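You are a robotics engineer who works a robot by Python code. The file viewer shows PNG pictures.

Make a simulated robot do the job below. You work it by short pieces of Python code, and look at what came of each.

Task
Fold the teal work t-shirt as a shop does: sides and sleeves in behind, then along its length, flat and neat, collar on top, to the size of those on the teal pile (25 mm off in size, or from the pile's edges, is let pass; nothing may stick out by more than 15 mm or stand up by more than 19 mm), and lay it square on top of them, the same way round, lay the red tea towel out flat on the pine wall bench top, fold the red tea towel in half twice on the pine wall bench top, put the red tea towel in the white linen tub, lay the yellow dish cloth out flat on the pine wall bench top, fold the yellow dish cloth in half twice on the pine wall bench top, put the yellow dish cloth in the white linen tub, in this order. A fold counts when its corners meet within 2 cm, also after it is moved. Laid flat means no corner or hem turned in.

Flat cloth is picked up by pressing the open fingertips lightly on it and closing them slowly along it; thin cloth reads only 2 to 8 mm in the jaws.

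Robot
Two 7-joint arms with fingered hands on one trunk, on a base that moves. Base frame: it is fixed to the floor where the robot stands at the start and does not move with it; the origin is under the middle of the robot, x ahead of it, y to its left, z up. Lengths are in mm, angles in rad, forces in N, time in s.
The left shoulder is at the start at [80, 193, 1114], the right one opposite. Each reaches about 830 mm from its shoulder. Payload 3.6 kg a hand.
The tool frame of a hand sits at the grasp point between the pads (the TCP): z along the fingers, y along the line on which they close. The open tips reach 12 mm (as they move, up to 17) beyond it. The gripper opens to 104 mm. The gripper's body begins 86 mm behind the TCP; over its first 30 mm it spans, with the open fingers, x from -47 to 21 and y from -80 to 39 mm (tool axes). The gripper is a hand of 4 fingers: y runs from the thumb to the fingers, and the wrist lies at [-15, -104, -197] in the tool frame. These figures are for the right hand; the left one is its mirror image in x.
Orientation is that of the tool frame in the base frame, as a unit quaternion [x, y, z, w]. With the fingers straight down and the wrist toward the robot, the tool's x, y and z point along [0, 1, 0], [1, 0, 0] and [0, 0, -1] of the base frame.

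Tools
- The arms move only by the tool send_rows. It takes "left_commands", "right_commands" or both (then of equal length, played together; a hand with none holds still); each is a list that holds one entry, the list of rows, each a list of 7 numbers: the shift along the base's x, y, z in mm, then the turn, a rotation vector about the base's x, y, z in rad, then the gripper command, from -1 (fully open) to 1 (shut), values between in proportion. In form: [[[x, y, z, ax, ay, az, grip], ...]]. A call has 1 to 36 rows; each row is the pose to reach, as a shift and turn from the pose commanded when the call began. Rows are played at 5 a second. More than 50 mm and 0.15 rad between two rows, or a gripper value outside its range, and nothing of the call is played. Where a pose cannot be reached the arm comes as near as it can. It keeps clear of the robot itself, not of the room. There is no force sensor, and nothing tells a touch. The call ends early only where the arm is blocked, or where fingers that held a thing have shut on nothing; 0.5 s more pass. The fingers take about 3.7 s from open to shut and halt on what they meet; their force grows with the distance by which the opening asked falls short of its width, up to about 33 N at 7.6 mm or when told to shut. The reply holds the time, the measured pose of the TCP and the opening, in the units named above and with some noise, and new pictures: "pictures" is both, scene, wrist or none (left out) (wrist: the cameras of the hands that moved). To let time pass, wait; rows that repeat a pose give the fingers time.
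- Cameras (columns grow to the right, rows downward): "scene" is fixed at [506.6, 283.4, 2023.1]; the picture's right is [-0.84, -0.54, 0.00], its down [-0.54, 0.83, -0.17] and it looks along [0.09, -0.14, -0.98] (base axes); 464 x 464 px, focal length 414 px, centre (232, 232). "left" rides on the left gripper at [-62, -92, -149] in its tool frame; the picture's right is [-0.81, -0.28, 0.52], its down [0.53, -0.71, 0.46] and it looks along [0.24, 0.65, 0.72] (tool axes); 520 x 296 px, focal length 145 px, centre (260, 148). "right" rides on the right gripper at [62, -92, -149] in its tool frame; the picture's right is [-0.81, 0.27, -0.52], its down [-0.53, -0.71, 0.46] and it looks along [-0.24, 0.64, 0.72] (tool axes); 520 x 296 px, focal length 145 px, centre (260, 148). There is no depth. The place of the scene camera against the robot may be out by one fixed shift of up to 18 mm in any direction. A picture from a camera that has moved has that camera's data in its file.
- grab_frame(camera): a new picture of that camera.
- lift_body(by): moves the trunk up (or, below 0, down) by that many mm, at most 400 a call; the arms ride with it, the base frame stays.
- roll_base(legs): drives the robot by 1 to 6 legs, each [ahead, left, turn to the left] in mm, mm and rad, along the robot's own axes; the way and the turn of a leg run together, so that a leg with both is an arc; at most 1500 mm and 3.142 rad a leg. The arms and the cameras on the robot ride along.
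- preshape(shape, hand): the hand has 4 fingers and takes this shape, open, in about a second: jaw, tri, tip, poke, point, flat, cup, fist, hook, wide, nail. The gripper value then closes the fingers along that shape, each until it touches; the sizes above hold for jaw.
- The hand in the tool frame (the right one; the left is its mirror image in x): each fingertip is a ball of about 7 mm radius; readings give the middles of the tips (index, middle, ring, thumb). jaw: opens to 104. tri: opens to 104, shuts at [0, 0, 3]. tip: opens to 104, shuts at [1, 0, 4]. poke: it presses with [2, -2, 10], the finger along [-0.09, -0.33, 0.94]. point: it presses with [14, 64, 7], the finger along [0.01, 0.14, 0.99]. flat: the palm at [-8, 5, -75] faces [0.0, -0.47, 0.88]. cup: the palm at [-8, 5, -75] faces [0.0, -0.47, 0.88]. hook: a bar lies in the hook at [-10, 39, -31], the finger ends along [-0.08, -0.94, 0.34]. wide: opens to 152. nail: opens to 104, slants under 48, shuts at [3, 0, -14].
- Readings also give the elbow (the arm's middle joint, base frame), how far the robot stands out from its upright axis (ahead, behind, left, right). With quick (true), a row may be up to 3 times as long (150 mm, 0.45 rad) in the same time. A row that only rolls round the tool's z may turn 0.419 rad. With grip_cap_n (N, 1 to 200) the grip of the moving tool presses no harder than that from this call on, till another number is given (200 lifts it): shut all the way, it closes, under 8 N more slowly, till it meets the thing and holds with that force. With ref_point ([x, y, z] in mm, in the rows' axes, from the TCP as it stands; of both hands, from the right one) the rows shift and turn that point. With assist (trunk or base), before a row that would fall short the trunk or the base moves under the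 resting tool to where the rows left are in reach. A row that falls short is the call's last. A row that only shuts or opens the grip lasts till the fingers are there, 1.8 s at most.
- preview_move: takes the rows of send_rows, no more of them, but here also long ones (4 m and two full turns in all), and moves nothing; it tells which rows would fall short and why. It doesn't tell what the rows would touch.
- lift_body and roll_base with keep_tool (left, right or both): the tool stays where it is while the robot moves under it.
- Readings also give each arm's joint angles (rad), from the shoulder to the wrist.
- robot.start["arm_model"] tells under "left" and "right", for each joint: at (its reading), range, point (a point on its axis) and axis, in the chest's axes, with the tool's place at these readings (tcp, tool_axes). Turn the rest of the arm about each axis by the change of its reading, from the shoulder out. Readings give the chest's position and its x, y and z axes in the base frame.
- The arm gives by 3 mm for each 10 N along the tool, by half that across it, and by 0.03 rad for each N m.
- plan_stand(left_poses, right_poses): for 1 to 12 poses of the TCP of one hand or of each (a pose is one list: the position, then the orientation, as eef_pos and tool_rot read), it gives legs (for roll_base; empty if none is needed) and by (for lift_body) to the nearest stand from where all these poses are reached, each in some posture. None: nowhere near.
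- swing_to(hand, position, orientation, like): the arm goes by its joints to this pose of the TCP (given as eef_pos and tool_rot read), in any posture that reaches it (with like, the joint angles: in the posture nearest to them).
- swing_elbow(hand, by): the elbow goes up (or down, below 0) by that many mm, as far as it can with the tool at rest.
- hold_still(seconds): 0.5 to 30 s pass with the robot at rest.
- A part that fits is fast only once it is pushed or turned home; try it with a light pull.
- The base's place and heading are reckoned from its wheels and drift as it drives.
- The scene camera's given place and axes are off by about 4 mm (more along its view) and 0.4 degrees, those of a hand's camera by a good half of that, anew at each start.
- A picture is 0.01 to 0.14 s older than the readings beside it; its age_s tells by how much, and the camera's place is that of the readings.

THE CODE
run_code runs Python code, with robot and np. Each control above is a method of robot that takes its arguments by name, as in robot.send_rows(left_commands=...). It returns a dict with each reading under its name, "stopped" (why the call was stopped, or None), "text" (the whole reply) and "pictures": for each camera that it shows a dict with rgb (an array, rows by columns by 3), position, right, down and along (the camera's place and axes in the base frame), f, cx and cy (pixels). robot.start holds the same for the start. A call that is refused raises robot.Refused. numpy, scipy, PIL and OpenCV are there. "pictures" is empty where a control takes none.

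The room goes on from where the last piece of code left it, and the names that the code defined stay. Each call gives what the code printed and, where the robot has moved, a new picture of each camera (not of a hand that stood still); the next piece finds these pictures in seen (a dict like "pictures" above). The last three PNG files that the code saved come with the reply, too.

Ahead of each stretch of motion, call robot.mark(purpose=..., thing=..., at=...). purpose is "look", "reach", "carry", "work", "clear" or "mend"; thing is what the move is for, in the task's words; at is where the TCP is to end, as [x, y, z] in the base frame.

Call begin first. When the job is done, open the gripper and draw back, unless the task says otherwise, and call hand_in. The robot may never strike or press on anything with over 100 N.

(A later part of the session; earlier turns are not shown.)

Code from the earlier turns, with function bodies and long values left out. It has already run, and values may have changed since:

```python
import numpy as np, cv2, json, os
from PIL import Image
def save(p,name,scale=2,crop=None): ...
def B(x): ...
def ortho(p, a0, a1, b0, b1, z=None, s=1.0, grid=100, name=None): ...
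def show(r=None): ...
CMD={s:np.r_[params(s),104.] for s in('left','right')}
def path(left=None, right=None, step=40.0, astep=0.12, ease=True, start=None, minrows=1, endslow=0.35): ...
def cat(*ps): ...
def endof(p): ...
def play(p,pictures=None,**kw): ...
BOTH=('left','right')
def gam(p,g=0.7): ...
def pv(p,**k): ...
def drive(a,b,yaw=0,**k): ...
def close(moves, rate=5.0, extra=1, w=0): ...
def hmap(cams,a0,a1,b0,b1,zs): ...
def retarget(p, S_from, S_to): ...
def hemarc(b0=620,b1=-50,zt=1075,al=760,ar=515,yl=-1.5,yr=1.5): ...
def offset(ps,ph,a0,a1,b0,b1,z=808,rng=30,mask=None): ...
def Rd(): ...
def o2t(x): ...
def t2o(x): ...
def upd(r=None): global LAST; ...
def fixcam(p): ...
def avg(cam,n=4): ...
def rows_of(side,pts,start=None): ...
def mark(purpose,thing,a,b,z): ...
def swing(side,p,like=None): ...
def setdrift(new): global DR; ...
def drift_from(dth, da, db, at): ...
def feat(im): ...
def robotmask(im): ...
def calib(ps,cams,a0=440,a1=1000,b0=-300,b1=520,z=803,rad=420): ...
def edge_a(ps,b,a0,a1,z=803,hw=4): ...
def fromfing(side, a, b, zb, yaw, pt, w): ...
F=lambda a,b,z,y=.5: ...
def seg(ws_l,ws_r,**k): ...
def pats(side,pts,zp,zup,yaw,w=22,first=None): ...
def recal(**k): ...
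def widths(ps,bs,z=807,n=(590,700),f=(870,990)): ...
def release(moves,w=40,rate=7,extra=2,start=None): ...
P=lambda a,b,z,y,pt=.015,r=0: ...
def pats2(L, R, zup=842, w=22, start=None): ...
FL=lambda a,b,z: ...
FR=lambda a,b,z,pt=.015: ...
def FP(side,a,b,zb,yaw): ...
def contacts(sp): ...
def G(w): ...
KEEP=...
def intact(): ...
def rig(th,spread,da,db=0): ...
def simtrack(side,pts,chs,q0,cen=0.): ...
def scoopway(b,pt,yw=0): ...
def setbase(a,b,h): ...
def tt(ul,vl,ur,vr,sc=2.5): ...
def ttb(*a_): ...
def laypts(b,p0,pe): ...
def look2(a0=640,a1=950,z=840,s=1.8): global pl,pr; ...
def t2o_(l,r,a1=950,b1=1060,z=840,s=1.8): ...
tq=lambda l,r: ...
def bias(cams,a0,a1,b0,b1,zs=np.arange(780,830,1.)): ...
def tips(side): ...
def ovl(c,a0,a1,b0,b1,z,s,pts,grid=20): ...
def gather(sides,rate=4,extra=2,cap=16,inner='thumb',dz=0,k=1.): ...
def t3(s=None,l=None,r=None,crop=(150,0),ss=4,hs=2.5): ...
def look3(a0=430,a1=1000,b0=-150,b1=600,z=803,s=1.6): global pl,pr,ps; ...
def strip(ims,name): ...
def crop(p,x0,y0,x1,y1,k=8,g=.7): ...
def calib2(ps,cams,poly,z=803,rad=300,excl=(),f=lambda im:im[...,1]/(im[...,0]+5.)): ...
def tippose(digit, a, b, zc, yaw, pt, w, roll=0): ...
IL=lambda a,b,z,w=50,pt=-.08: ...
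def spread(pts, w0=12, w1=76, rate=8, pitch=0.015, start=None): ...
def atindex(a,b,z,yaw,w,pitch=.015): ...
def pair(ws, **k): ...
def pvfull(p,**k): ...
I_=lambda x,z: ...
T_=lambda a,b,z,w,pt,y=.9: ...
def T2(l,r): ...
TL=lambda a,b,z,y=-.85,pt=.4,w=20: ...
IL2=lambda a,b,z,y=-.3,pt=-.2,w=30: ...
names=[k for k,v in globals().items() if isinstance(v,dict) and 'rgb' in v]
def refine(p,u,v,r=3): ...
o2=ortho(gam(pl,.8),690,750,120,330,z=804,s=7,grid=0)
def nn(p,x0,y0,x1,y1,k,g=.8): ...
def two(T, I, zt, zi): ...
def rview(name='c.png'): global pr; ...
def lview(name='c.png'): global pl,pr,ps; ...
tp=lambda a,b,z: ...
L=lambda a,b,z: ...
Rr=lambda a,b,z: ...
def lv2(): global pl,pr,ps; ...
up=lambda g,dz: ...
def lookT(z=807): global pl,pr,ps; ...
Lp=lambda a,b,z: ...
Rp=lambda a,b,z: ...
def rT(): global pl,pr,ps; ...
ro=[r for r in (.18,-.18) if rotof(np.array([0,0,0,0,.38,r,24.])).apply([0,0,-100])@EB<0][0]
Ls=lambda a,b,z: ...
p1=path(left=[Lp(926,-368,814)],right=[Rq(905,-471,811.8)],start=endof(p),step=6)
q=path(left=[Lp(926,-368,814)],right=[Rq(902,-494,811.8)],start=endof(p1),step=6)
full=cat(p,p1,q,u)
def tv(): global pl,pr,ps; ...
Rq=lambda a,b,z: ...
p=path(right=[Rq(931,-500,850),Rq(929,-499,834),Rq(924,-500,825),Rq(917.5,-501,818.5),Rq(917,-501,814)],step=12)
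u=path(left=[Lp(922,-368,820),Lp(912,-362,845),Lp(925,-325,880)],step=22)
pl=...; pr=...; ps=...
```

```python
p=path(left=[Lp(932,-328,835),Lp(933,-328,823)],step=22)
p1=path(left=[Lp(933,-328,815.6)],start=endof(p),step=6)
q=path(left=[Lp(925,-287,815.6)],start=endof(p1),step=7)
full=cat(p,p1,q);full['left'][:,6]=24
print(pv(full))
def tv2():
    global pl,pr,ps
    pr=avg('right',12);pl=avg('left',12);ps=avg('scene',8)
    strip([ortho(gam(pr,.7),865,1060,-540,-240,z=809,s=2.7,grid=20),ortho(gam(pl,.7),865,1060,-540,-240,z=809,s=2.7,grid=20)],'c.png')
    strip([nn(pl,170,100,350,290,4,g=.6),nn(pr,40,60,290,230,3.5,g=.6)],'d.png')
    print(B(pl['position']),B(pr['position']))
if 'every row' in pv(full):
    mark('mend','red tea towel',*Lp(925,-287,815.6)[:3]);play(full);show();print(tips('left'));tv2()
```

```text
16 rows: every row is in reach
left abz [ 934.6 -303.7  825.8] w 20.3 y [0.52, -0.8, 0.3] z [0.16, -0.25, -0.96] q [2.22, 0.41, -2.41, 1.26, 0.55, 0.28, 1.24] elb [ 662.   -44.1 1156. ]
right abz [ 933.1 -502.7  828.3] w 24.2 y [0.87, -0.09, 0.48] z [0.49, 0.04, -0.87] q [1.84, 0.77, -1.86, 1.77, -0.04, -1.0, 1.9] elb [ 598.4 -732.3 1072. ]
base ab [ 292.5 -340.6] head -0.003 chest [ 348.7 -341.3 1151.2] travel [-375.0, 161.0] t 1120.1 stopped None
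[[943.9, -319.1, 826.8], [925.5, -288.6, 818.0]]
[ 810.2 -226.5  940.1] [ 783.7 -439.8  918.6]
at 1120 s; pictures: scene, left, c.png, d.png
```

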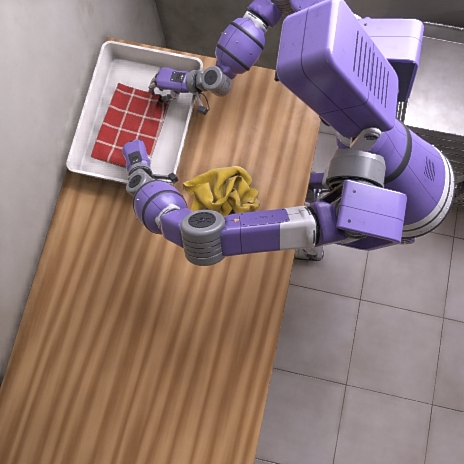

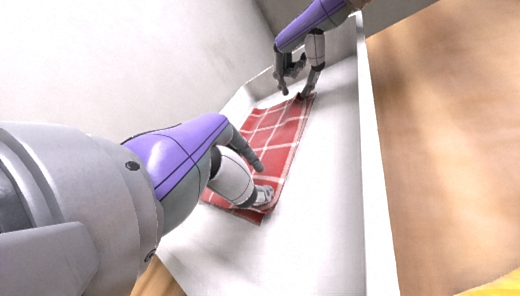

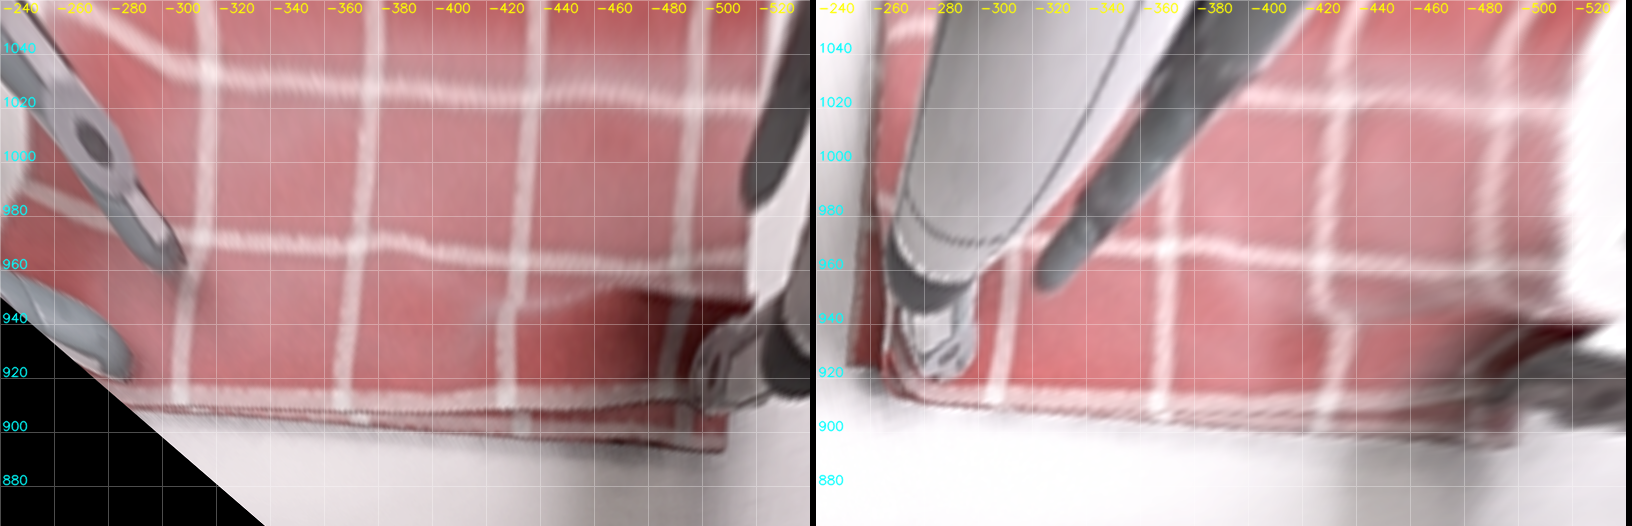

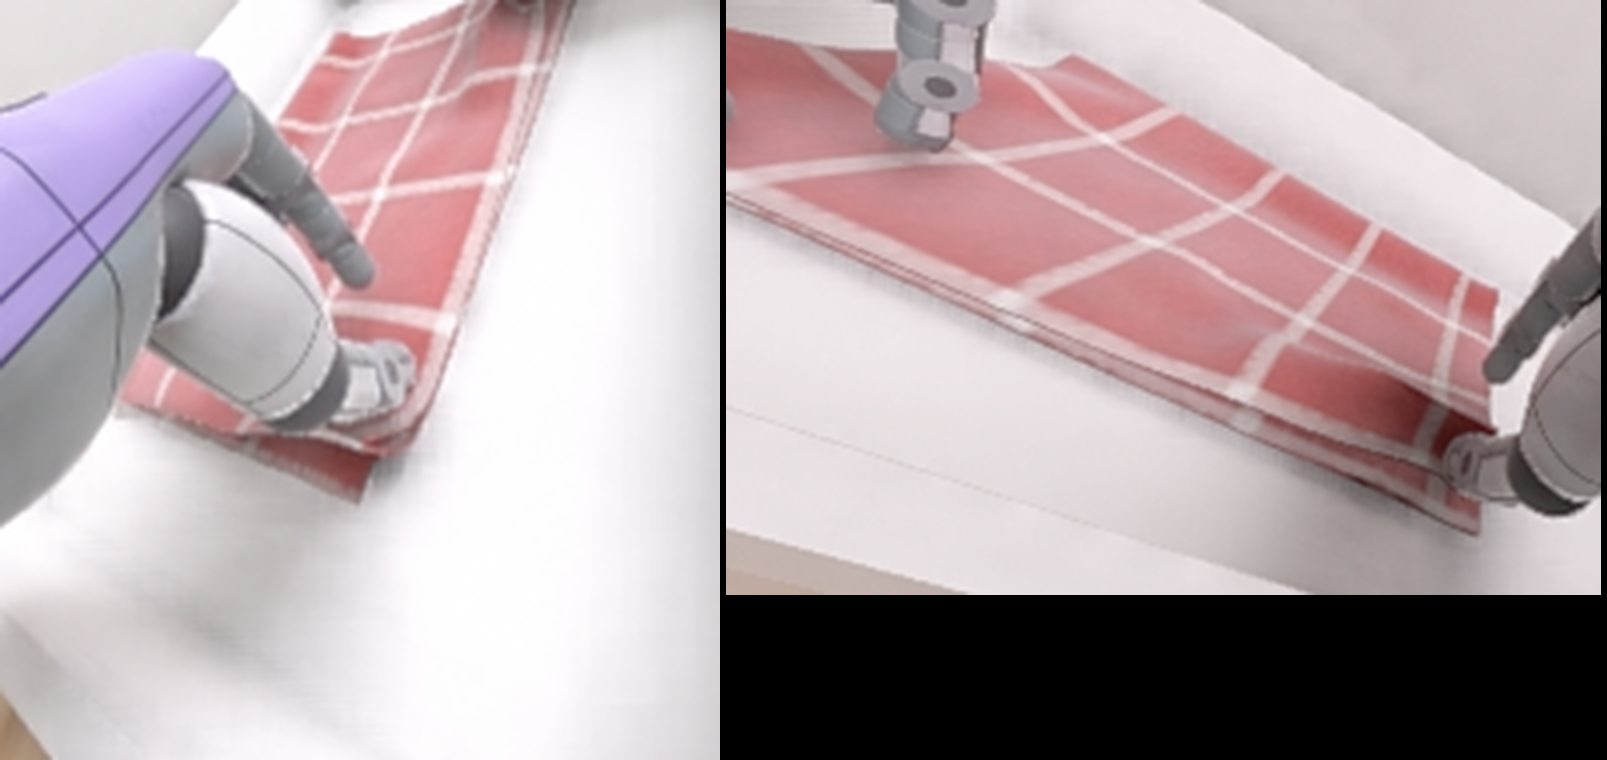

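```python
u=path(left=[Lp(924,-287,835),(930,-290,890,-.8,.2,0,24),(975,-250,935,-.3,.15,0,24)],right=[Rq(915,-501,835),(925,-545,900,0,.3,0,24),(960,-615,935,.45,.2,0,24)],step=35,astep=.14)
for s in BOTH: u[s][:,6]=24
print(pv(u))
if 'every row' in pv(u):
    mark('clear','red tea towel',960,-615,935);play(u);show();lookT(808)
```

```text
8 rows: left hand would fall short: row 8 (row 8: joint 5, 7 at its end (1 is at the shoulder); short by 8.0 mm and 0.07 rad; another posture of the arm reaches the last pose; with assist the robot looks for a place from which the rows ar
at 1120 s; pictures: scene
```

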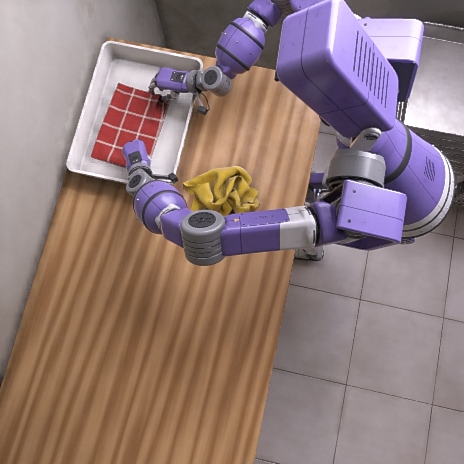

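```python
for mid,end in (((930,-290,890,-.8,.35,0,24),(975,-250,935,-.3,.3,0,24)),((935,-290,890,-.7,.42,0,24),(975,-250,935,-.2,.35,0,24)),((930,-290,890,-1.,.3,0,24),(960,-270,935,-1.,.25,0,24)),((930,-290,880,-.6,.3,0,24),(975,-250,935,-.2,.25,0,24))):
    u=path(left=[Lp(924,-287,835),mid,end],right=[Rq(915,-501,835),(925,-545,900,0,.3,0,24),(960,-615,935,.45,.2,0,24)],step=35,astep=.1)
    print(mid,end,pv(u)[:200])
```

```text
(930, -290, 890, -0.8, 0.35, 0, 24) (975, -250, 935, -0.3, 0.3, 0, 24) 10 rows: every row is in reach
(935, -290, 890, -0.7, 0.42, 0, 24) (975, -250, 935, -0.2, 0.35, 0, 24) 11 rows: every row is in reach
(930, -290, 890, -1.0, 0.3, 0, 24) (960, -270, 935, -1.0, 0.25, 0, 24) 10 rows: every row is in reach
(930, -290, 880, -0.6, 0.3, 0, 24) (975, -250, 935, -0.2, 0.25, 0, 24) 12 rows: every row is in reach
at 1120 s; pictures: scene
```

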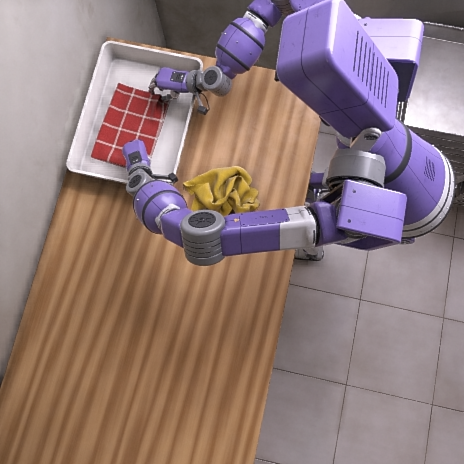

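```python
u=path(left=[Lp(924,-287,835),(935,-290,890,-.7,.42,0,24),(975,-250,935,-.2,.3,0,24)],right=[Rq(915,-501,835),(925,-545,900,0,.3,0,24),(960,-615,935,.45,.2,0,24)],step=35,astep=.1)
for s in BOTH: u[s][:,6]=24
if 'every row' in pv(u):
    mark('clear','red tea towel',960,-615,935);play(u);show();lookT(808)
```

```text
left abz [ 974.6 -250.8  934.8] w 22.1 y [0.94, -0.19, 0.3] z [0.29, -0.06, -0.96] q [2.2, 0.61, -1.89, 1.59, 0.72, -0.77, 1.27] elb [ 638.1    6.6 1163. ]
right abz [ 960.3 -615.   935.1] w 22.4 y [0.88, 0.43, 0.2] z [0.18, 0.09, -0.98] q [2.27, 0.94, -1.97, 1.38, 1.82, -0.5, -0.12] elb [ 568.6 -771.1 1168. ]
base ab [ 292.5 -340.6] head -0.003 chest [ 349.  -341.3 1153.3] travel [-375.0, 161.0] t 1123.4 stopped None
at 1123 s; pictures: scene, right, left, l.png, r.png, o.png
```

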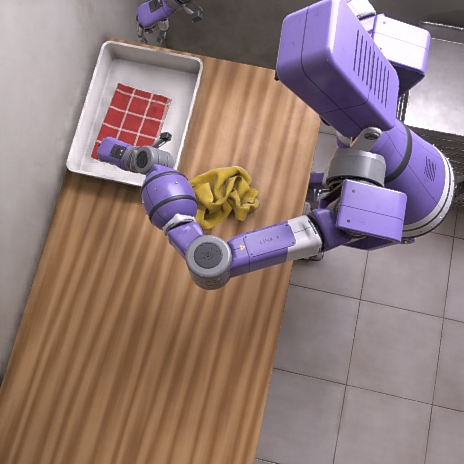

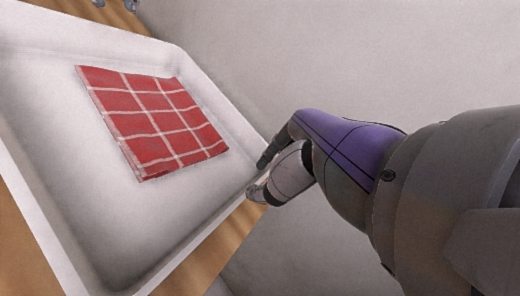

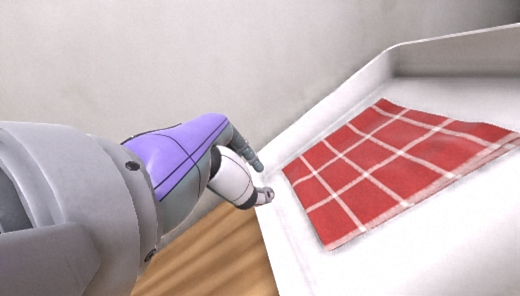

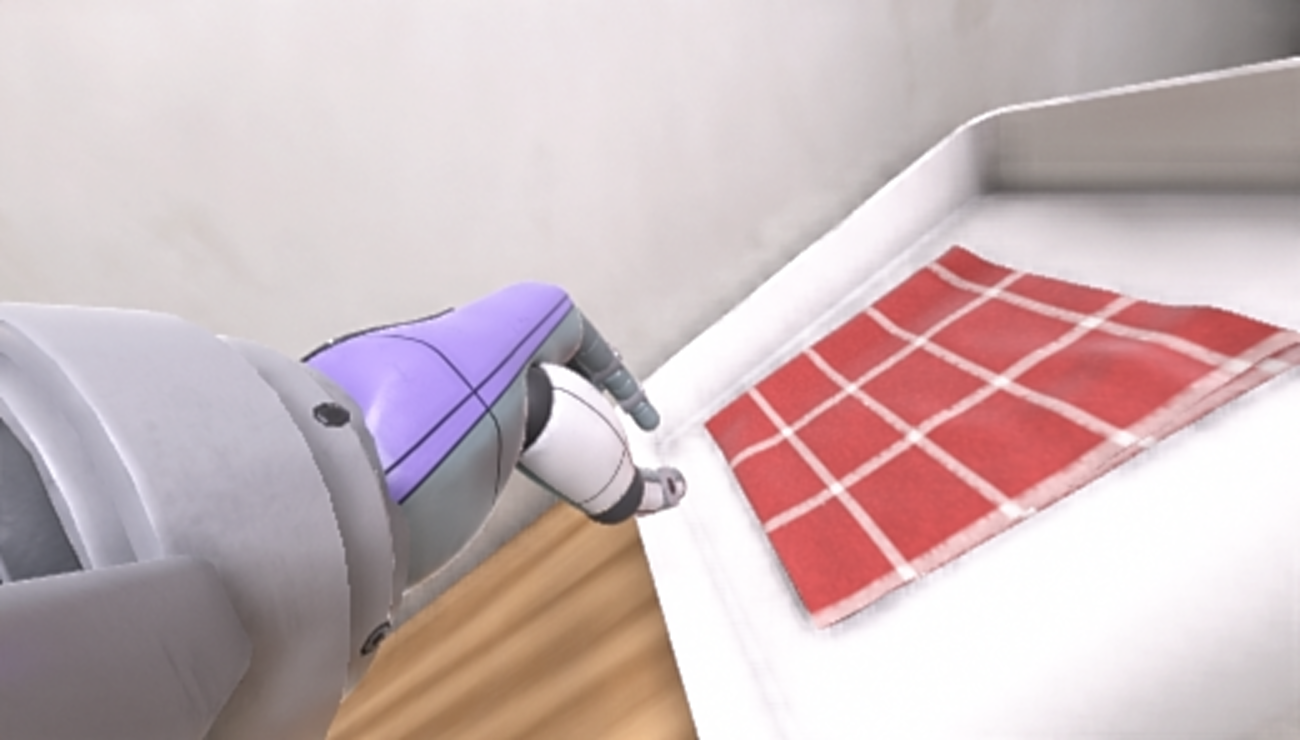

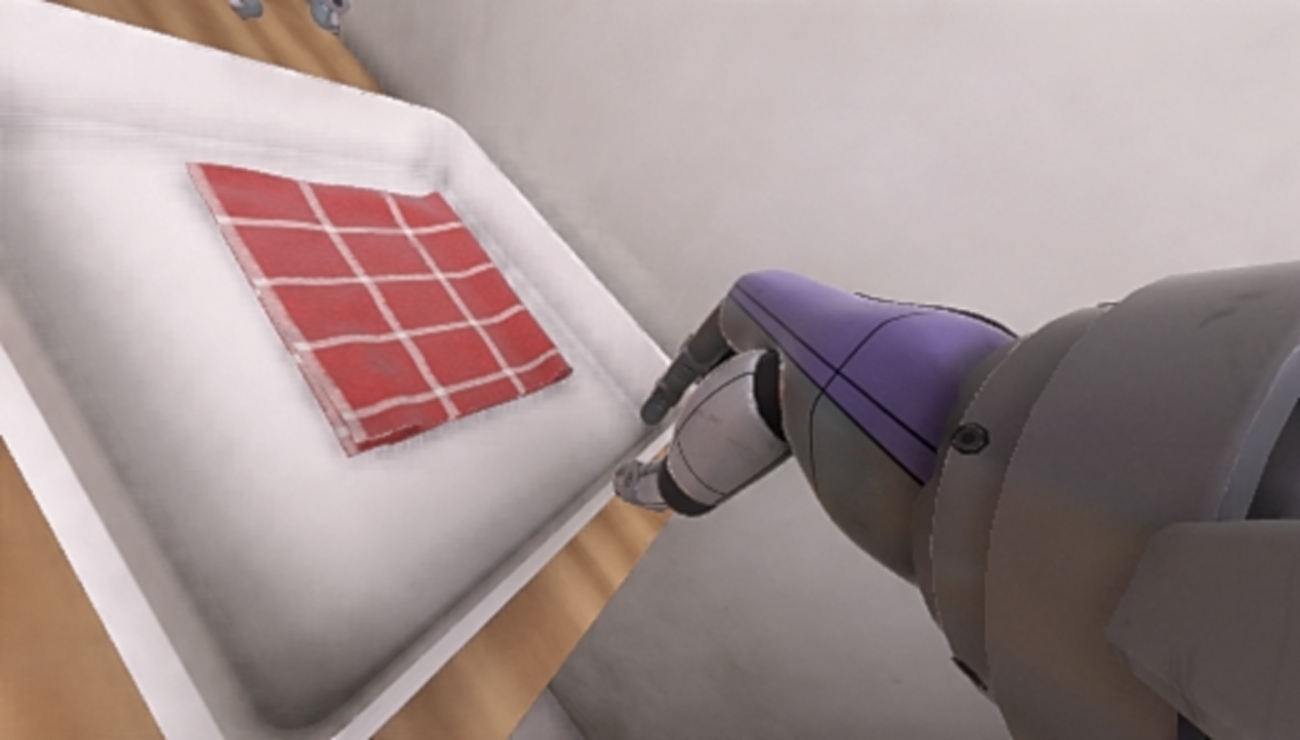

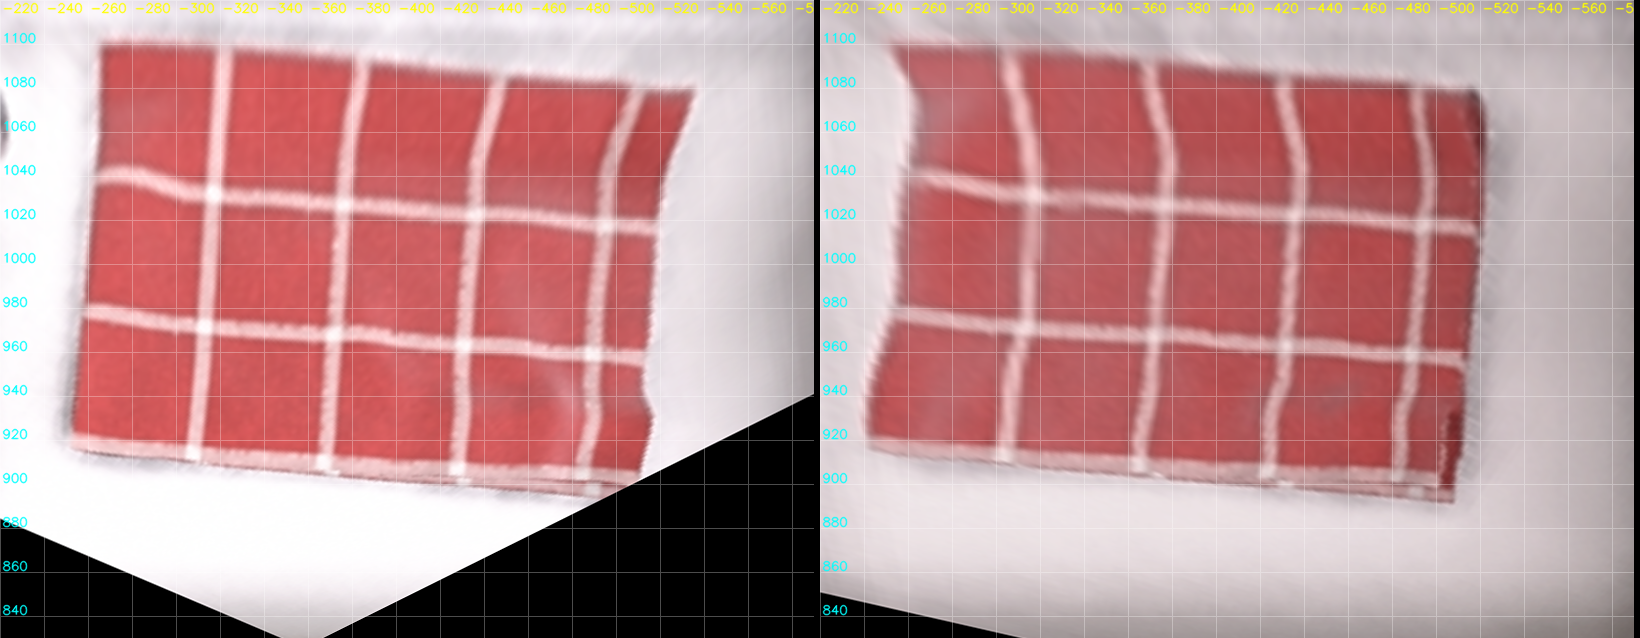

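```python
import inspect
print(intact())
show()
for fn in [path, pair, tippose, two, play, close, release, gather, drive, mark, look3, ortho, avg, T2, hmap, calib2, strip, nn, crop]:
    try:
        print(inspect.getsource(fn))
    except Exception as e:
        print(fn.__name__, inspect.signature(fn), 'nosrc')
```

```text
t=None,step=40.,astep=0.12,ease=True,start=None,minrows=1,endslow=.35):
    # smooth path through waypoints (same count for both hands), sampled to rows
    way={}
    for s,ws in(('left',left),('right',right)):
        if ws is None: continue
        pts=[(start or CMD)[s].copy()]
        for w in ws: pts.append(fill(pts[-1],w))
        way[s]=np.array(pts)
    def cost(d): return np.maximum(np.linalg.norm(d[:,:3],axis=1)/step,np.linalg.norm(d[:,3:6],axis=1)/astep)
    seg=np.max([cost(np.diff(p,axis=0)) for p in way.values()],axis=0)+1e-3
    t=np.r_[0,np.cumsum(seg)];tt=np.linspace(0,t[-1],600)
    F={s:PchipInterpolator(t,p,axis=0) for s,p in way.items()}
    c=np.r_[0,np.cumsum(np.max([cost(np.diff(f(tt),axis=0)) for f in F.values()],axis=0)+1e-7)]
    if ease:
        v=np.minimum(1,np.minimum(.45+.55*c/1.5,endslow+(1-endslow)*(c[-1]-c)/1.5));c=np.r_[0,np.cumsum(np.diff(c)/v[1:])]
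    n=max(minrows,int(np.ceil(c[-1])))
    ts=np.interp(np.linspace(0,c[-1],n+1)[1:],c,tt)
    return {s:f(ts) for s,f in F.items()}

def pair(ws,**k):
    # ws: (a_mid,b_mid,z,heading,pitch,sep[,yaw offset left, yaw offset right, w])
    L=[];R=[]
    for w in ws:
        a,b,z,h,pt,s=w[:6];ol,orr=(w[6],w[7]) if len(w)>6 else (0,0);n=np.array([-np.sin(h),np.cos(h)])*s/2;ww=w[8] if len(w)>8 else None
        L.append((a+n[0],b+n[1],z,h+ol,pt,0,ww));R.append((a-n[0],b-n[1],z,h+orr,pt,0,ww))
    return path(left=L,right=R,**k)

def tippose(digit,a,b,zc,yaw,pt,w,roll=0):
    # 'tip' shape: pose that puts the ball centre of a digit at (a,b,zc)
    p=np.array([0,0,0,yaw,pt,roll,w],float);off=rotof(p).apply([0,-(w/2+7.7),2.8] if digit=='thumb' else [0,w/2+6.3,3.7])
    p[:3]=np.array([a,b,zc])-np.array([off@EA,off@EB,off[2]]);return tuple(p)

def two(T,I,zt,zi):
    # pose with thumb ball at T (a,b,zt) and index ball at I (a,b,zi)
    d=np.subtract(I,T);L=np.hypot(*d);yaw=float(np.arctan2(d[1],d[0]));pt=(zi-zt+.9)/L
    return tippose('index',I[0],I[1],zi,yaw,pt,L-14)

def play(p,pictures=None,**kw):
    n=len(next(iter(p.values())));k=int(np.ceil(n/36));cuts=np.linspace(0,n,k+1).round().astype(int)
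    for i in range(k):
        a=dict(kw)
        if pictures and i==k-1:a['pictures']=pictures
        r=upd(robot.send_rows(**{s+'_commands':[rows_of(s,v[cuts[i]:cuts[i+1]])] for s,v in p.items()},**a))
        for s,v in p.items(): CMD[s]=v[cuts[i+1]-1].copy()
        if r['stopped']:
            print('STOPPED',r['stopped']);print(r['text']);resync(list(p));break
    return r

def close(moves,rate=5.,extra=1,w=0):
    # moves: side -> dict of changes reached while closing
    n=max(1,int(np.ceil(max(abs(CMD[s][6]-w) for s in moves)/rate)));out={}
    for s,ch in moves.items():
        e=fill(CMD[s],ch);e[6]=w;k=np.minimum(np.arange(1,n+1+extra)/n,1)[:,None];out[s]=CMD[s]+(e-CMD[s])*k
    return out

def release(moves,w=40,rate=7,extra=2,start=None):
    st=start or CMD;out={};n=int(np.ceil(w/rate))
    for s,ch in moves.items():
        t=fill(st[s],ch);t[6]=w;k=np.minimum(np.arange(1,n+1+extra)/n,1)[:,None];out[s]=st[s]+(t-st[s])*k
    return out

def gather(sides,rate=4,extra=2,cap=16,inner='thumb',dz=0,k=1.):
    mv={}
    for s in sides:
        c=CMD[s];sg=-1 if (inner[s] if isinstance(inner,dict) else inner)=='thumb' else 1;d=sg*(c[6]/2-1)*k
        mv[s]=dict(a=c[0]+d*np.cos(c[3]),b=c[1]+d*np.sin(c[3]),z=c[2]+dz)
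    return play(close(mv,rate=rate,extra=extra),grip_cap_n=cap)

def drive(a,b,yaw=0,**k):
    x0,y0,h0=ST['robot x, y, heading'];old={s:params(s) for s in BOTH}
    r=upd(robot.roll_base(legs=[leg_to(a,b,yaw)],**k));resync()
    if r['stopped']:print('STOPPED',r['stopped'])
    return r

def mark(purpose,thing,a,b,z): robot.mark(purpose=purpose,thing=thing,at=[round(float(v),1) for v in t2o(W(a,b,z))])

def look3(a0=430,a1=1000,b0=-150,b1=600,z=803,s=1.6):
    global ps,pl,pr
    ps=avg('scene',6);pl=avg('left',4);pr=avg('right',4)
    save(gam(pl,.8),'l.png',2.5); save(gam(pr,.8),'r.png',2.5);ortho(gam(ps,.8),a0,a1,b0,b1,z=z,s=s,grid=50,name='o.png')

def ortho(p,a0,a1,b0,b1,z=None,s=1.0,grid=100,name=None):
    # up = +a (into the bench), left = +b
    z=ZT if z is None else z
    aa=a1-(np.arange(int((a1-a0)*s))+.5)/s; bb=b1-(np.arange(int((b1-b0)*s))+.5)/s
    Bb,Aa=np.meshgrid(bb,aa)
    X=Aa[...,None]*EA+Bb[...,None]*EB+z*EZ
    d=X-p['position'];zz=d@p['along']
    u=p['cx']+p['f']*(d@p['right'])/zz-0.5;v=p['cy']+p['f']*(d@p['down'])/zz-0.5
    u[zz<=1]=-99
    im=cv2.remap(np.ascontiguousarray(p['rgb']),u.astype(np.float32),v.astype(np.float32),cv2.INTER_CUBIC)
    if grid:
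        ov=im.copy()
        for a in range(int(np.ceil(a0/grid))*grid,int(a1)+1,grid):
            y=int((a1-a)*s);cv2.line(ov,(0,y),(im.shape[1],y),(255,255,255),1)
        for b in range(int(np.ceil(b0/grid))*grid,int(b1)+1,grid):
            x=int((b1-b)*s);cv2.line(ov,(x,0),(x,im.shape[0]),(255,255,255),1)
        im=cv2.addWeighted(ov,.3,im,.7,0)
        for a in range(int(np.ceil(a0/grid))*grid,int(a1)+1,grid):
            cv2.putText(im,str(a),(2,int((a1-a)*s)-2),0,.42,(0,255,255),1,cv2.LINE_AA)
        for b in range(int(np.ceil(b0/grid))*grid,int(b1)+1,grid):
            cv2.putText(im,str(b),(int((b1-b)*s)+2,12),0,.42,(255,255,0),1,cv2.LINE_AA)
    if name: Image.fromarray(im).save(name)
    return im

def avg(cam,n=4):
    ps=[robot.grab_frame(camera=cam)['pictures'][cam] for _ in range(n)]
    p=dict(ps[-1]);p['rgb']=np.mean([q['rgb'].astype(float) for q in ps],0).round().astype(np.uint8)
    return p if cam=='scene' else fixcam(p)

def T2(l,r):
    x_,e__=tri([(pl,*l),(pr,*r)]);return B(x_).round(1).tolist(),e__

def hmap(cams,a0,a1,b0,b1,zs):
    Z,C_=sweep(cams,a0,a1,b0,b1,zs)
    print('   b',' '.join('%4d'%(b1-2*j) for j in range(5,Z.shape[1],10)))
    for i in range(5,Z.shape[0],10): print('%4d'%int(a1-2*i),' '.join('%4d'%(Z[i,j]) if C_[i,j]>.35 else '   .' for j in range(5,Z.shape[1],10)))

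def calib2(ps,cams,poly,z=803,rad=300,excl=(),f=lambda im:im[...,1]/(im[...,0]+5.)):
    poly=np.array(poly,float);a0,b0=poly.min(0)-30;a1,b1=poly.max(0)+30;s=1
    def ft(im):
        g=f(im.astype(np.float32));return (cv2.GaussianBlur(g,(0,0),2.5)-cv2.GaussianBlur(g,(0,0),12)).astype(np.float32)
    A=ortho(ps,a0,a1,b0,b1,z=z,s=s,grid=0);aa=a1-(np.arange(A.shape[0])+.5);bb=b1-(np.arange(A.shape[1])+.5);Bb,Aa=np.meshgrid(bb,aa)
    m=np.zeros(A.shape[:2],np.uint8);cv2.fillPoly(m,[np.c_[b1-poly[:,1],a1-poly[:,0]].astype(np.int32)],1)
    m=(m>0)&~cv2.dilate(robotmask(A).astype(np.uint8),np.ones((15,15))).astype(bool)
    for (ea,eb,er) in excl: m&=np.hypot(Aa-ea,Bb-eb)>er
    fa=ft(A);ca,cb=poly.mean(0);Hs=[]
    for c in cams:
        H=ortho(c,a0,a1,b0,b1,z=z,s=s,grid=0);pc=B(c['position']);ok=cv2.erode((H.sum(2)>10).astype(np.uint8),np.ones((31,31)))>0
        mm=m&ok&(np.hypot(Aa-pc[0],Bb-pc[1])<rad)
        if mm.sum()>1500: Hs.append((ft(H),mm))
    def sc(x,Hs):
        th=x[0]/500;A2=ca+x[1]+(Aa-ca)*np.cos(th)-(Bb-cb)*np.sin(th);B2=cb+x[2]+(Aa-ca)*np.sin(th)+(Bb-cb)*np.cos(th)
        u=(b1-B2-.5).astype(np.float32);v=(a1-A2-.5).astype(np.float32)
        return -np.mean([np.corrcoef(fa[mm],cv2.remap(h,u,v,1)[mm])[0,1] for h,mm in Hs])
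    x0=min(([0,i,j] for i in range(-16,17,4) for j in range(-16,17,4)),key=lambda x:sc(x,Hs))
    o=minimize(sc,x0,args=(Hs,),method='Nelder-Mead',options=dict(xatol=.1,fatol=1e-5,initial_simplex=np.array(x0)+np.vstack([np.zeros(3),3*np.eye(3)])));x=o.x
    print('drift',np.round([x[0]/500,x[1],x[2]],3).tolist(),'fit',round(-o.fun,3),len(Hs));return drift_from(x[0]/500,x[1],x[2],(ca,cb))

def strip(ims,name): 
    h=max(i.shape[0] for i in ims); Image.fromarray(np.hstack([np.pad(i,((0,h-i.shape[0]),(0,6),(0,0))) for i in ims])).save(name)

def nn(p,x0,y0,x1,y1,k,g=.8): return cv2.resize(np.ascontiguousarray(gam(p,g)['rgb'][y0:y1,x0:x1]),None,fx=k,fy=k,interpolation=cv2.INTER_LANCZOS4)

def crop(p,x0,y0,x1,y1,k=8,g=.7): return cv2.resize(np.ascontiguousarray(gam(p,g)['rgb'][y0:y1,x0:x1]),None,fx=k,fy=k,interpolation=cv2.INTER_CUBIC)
at 1123 s; pictures: none, as the robot has not moved
```

```python
print(intact())
show()
ps=avg('scene',8);pl=avg('left',4);pr=avg('right',4)
save(gam(ps,.8),'s.png',2)
A=ortho(gam(ps,.9),480,880,-400,0,z=820,s=2.5,grid=50,name='o.png')
strip([cv2.resize(gam(pl,.8)['rgb'],None,fx=1.8,fy=1.8,interpolation=cv2.INTER_CUBIC),cv2.resize(gam(pr,.8)['rgb'],None,fx=1.8,fy=1.8,interpolation=cv2.INTER_CUBIC)],'lr.png')
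```

```text
OVERWRITTEN ['o2', 'names']
False
left abz [ 974.6 -250.8  934.8] w 22.1 y [0.94, -0.19, 0.3] z [0.29, -0.06, -0.96] q [2.2, 0.61, -1.89, 1.59, 0.72, -0.77, 1.27] elb [ 638.1    6.6 1163. ]
right abz [ 960.3 -615.   935.1] w 22.4 y [0.88, 0.43, 0.2] z [0.18, 0.09, -0.98] q [2.27, 0.94, -1.97, 1.38, 1.82, -0.5, -0.12] elb [ 568.6 -771.1 1168. ]
base ab [ 292.5 -340.6] head -0.003 chest [ 349.  -341.3 1153.3] travel [-375.0, 161.0] t 1123.4 stopped None
at 1123 s; pictures: s.png, o.png, lr.png
```

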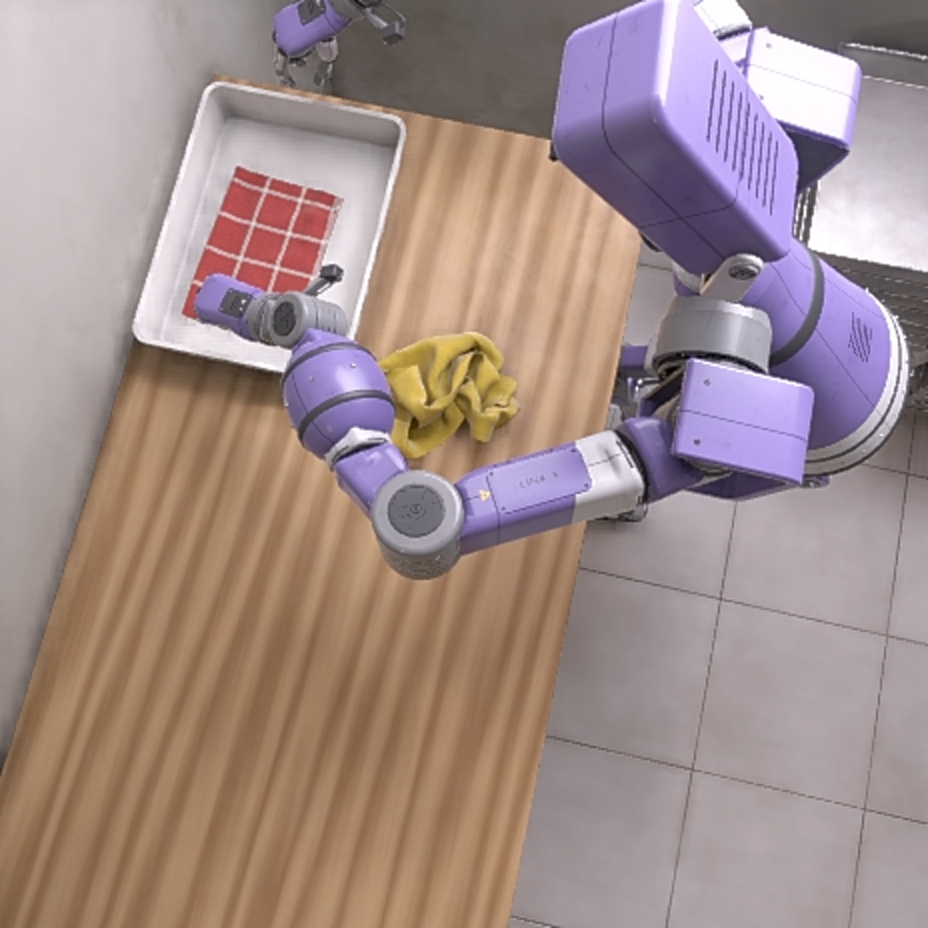

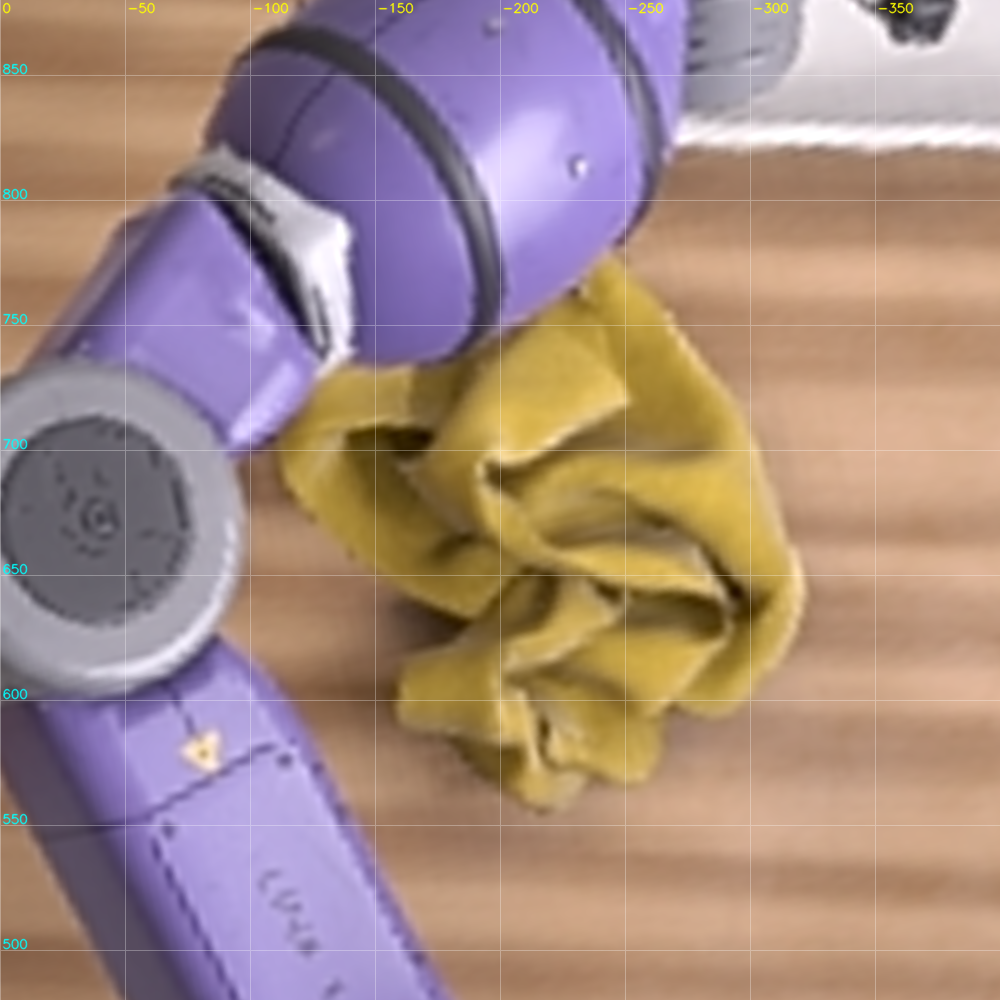

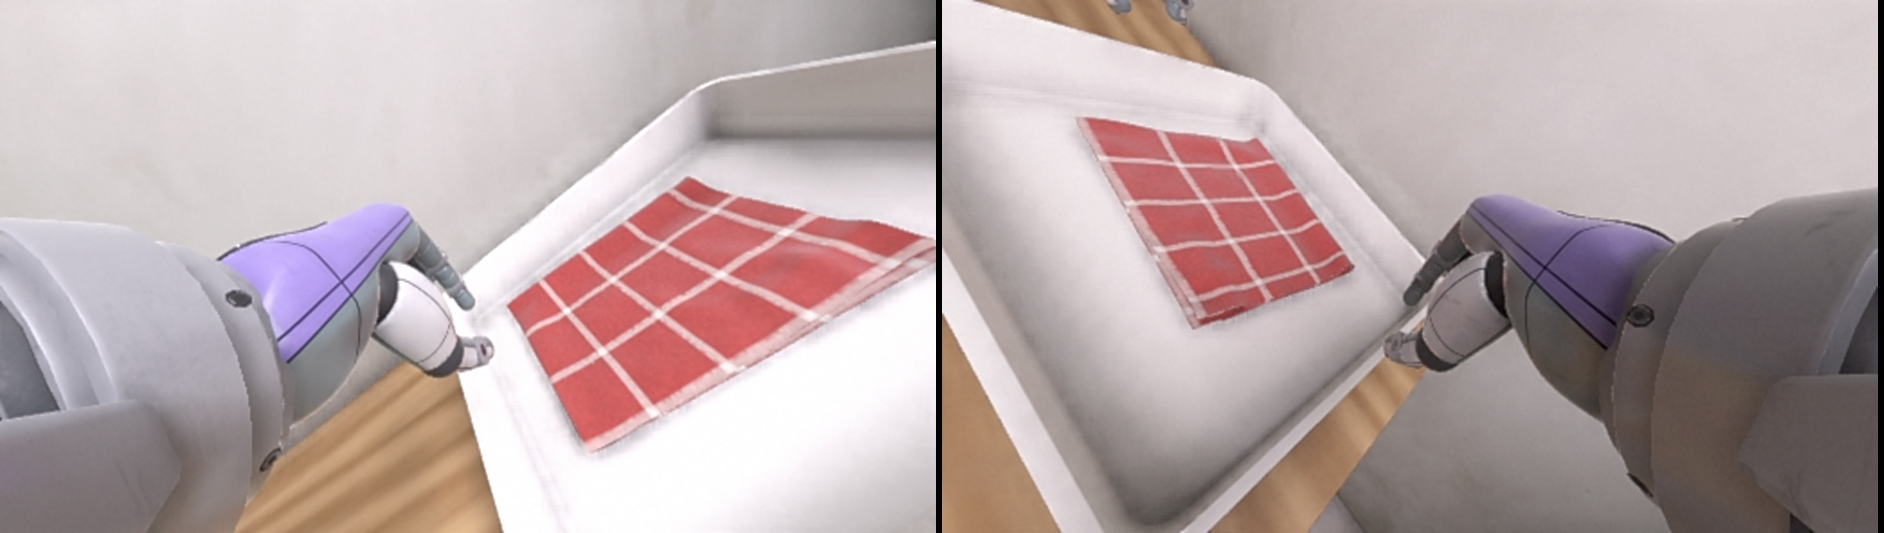

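```python
print(type(KEEP.get('o2')),type(KEEP.get('names')), type(o2), type(names))
KEEP.pop('o2',None);KEEP.pop('names',None);print(intact())
cands=[k for k,v in list(globals().items()) if isinstance(v,dict) and 'rgb' in v and getattr(v['rgb'],'shape',(0,))[0]==464]
print(cands)
ims=[]
for k in cands[:12]:
    ims.append(ortho(gam(globals()[k],.9),520,840,-360,-70,z=820,s=1.2,grid=0))
    cv2.putText(ims[-1],k,(5,20),0,.6,(255,255,255),2)
strip(ims[:6],'c.png')
ortho(gam(robot.start['pictures']['scene'],.9),520,840,-360,-70,z=820,s=3,grid=50,name='o.png')
```

```text
<class 'function'> <class 'function'> <class 'numpy.ndarray'> <class 'list'>
True
['s4', 's5', 's7', 's8', 's9', 'ps', 'ps0']
at 1123 s; pictures: o.png
```

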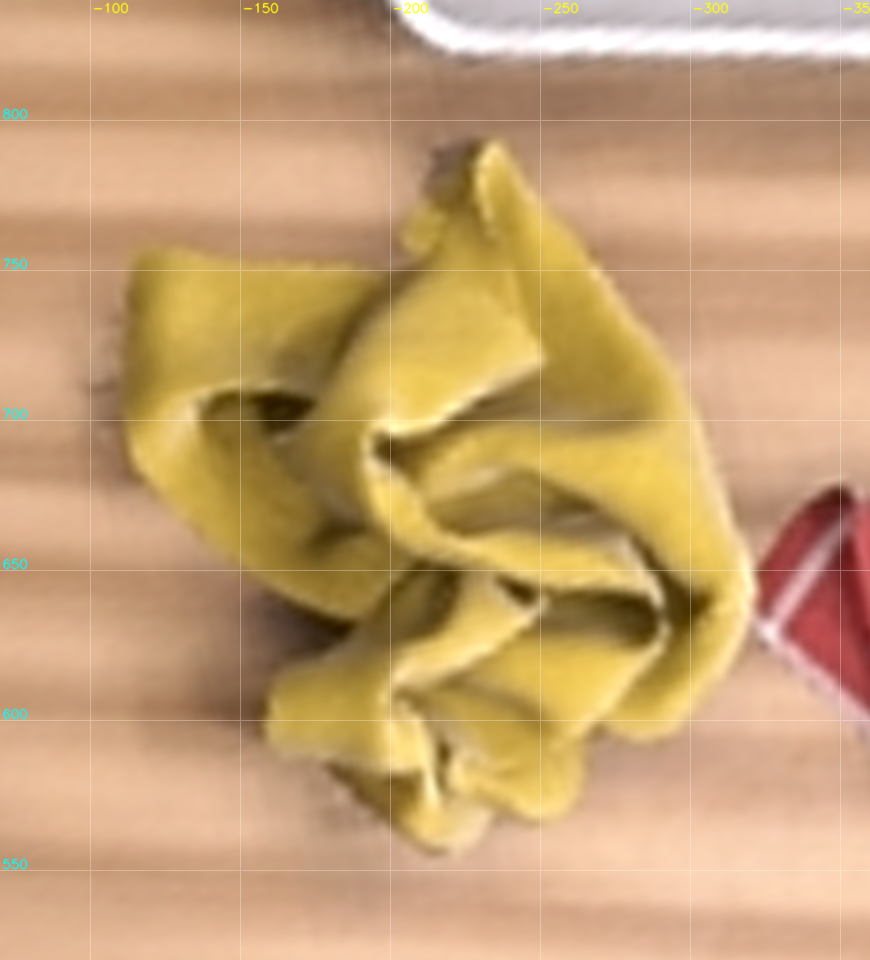

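```python
mark('reach','yellow dish cloth',720,-250,900)
r=drive(135,-205,0);show()
p=path(left=[dict(a=700,b=-90,z=915,yaw=-.45,pitch=.1,w=30)],right=[dict(a=700,b=-365,z=915,yaw=.45,pitch=.1,w=30)])
print(pv(p))
```

```text
left abz [ 814.3 -110.1  934. ] w 22.1 y [0.94, -0.19, 0.3] z [0.29, -0.05, -0.96] q [2.2, 0.61, -1.89, 1.59, 0.72, -0.77, 1.27] elb [ 475.   146.2 1162. ]
right abz [ 802.  -475.2  934.7] w 22.4 y [0.88, 0.43, 0.2] z [0.18, 0.09, -0.98] q [2.27, 0.94, -1.97, 1.38, 1.82, -0.5, -0.12] elb [ 410.2 -633.7 1169. ]
base ab [ 130.4 -202.4] head -0.0 chest [ 189.  -204.9 1153.3] travel [-377.0, 159.0] t 1125.4 stopped None
6 rows: every row is in reach
at 1125 s; pictures: scene, right, left
```

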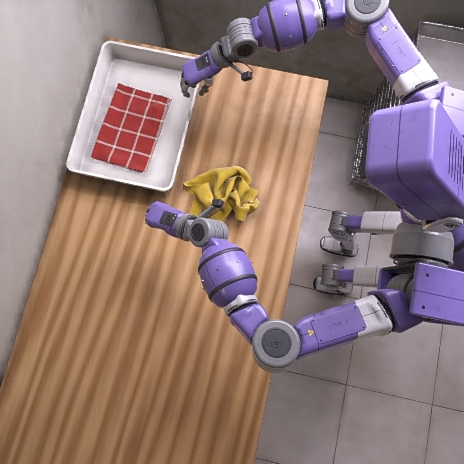

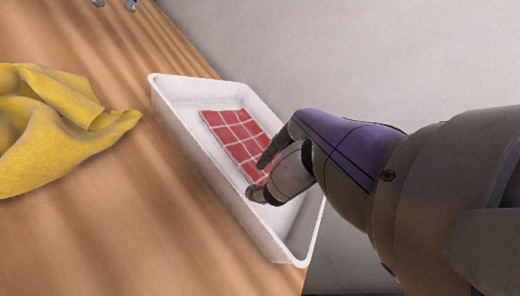

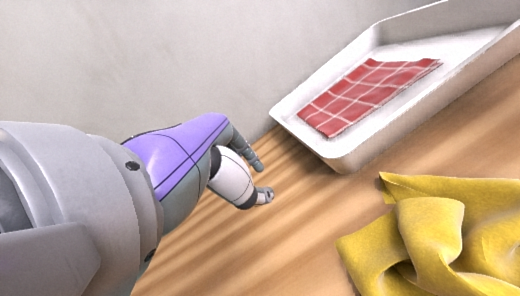

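```python
Y1=dict(s=avg('scene',8),l=avg('left',6),r=avg('right',6))
strip([nn(Y1['l'],320,150,520,296,5,1),nn(Y1['r'],0,50,170,210,4.5,1)],'a.png')
play(p);show()
Y2=dict(s=avg('scene',8),l=avg('left',6),r=avg('right',6))
save(gam(Y2['l'],1),'l.png',3);save(gam(Y2['r'],1),'r.png',3)
```

```text
left abz [698.4 -89.3 915.6] w 27.3 y [0.9, -0.43, 0.1] z [0.09, -0.04, -1.0] q [2.33, 0.83, -2.0, 1.93, 1.01, -0.73, 0.95] elb [ 430.7  202.2 1182. ]
right abz [ 698.6 -364.   915.7] w 26.0 y [0.89, 0.43, 0.1] z [0.09, 0.04, -0.99] q [2.41, 0.94, -2.1, 1.92, 1.09, -0.63, 0.82] elb [ 405.3 -632.4 1191. ]
base ab [ 130.  -202.1] head -0.0 chest [ 188.1 -204.  1152.1] travel [-377.0, 159.0] t 1127.1 stopped None
at 1127 s; pictures: scene, right, left, a.png, l.png, r.png
```

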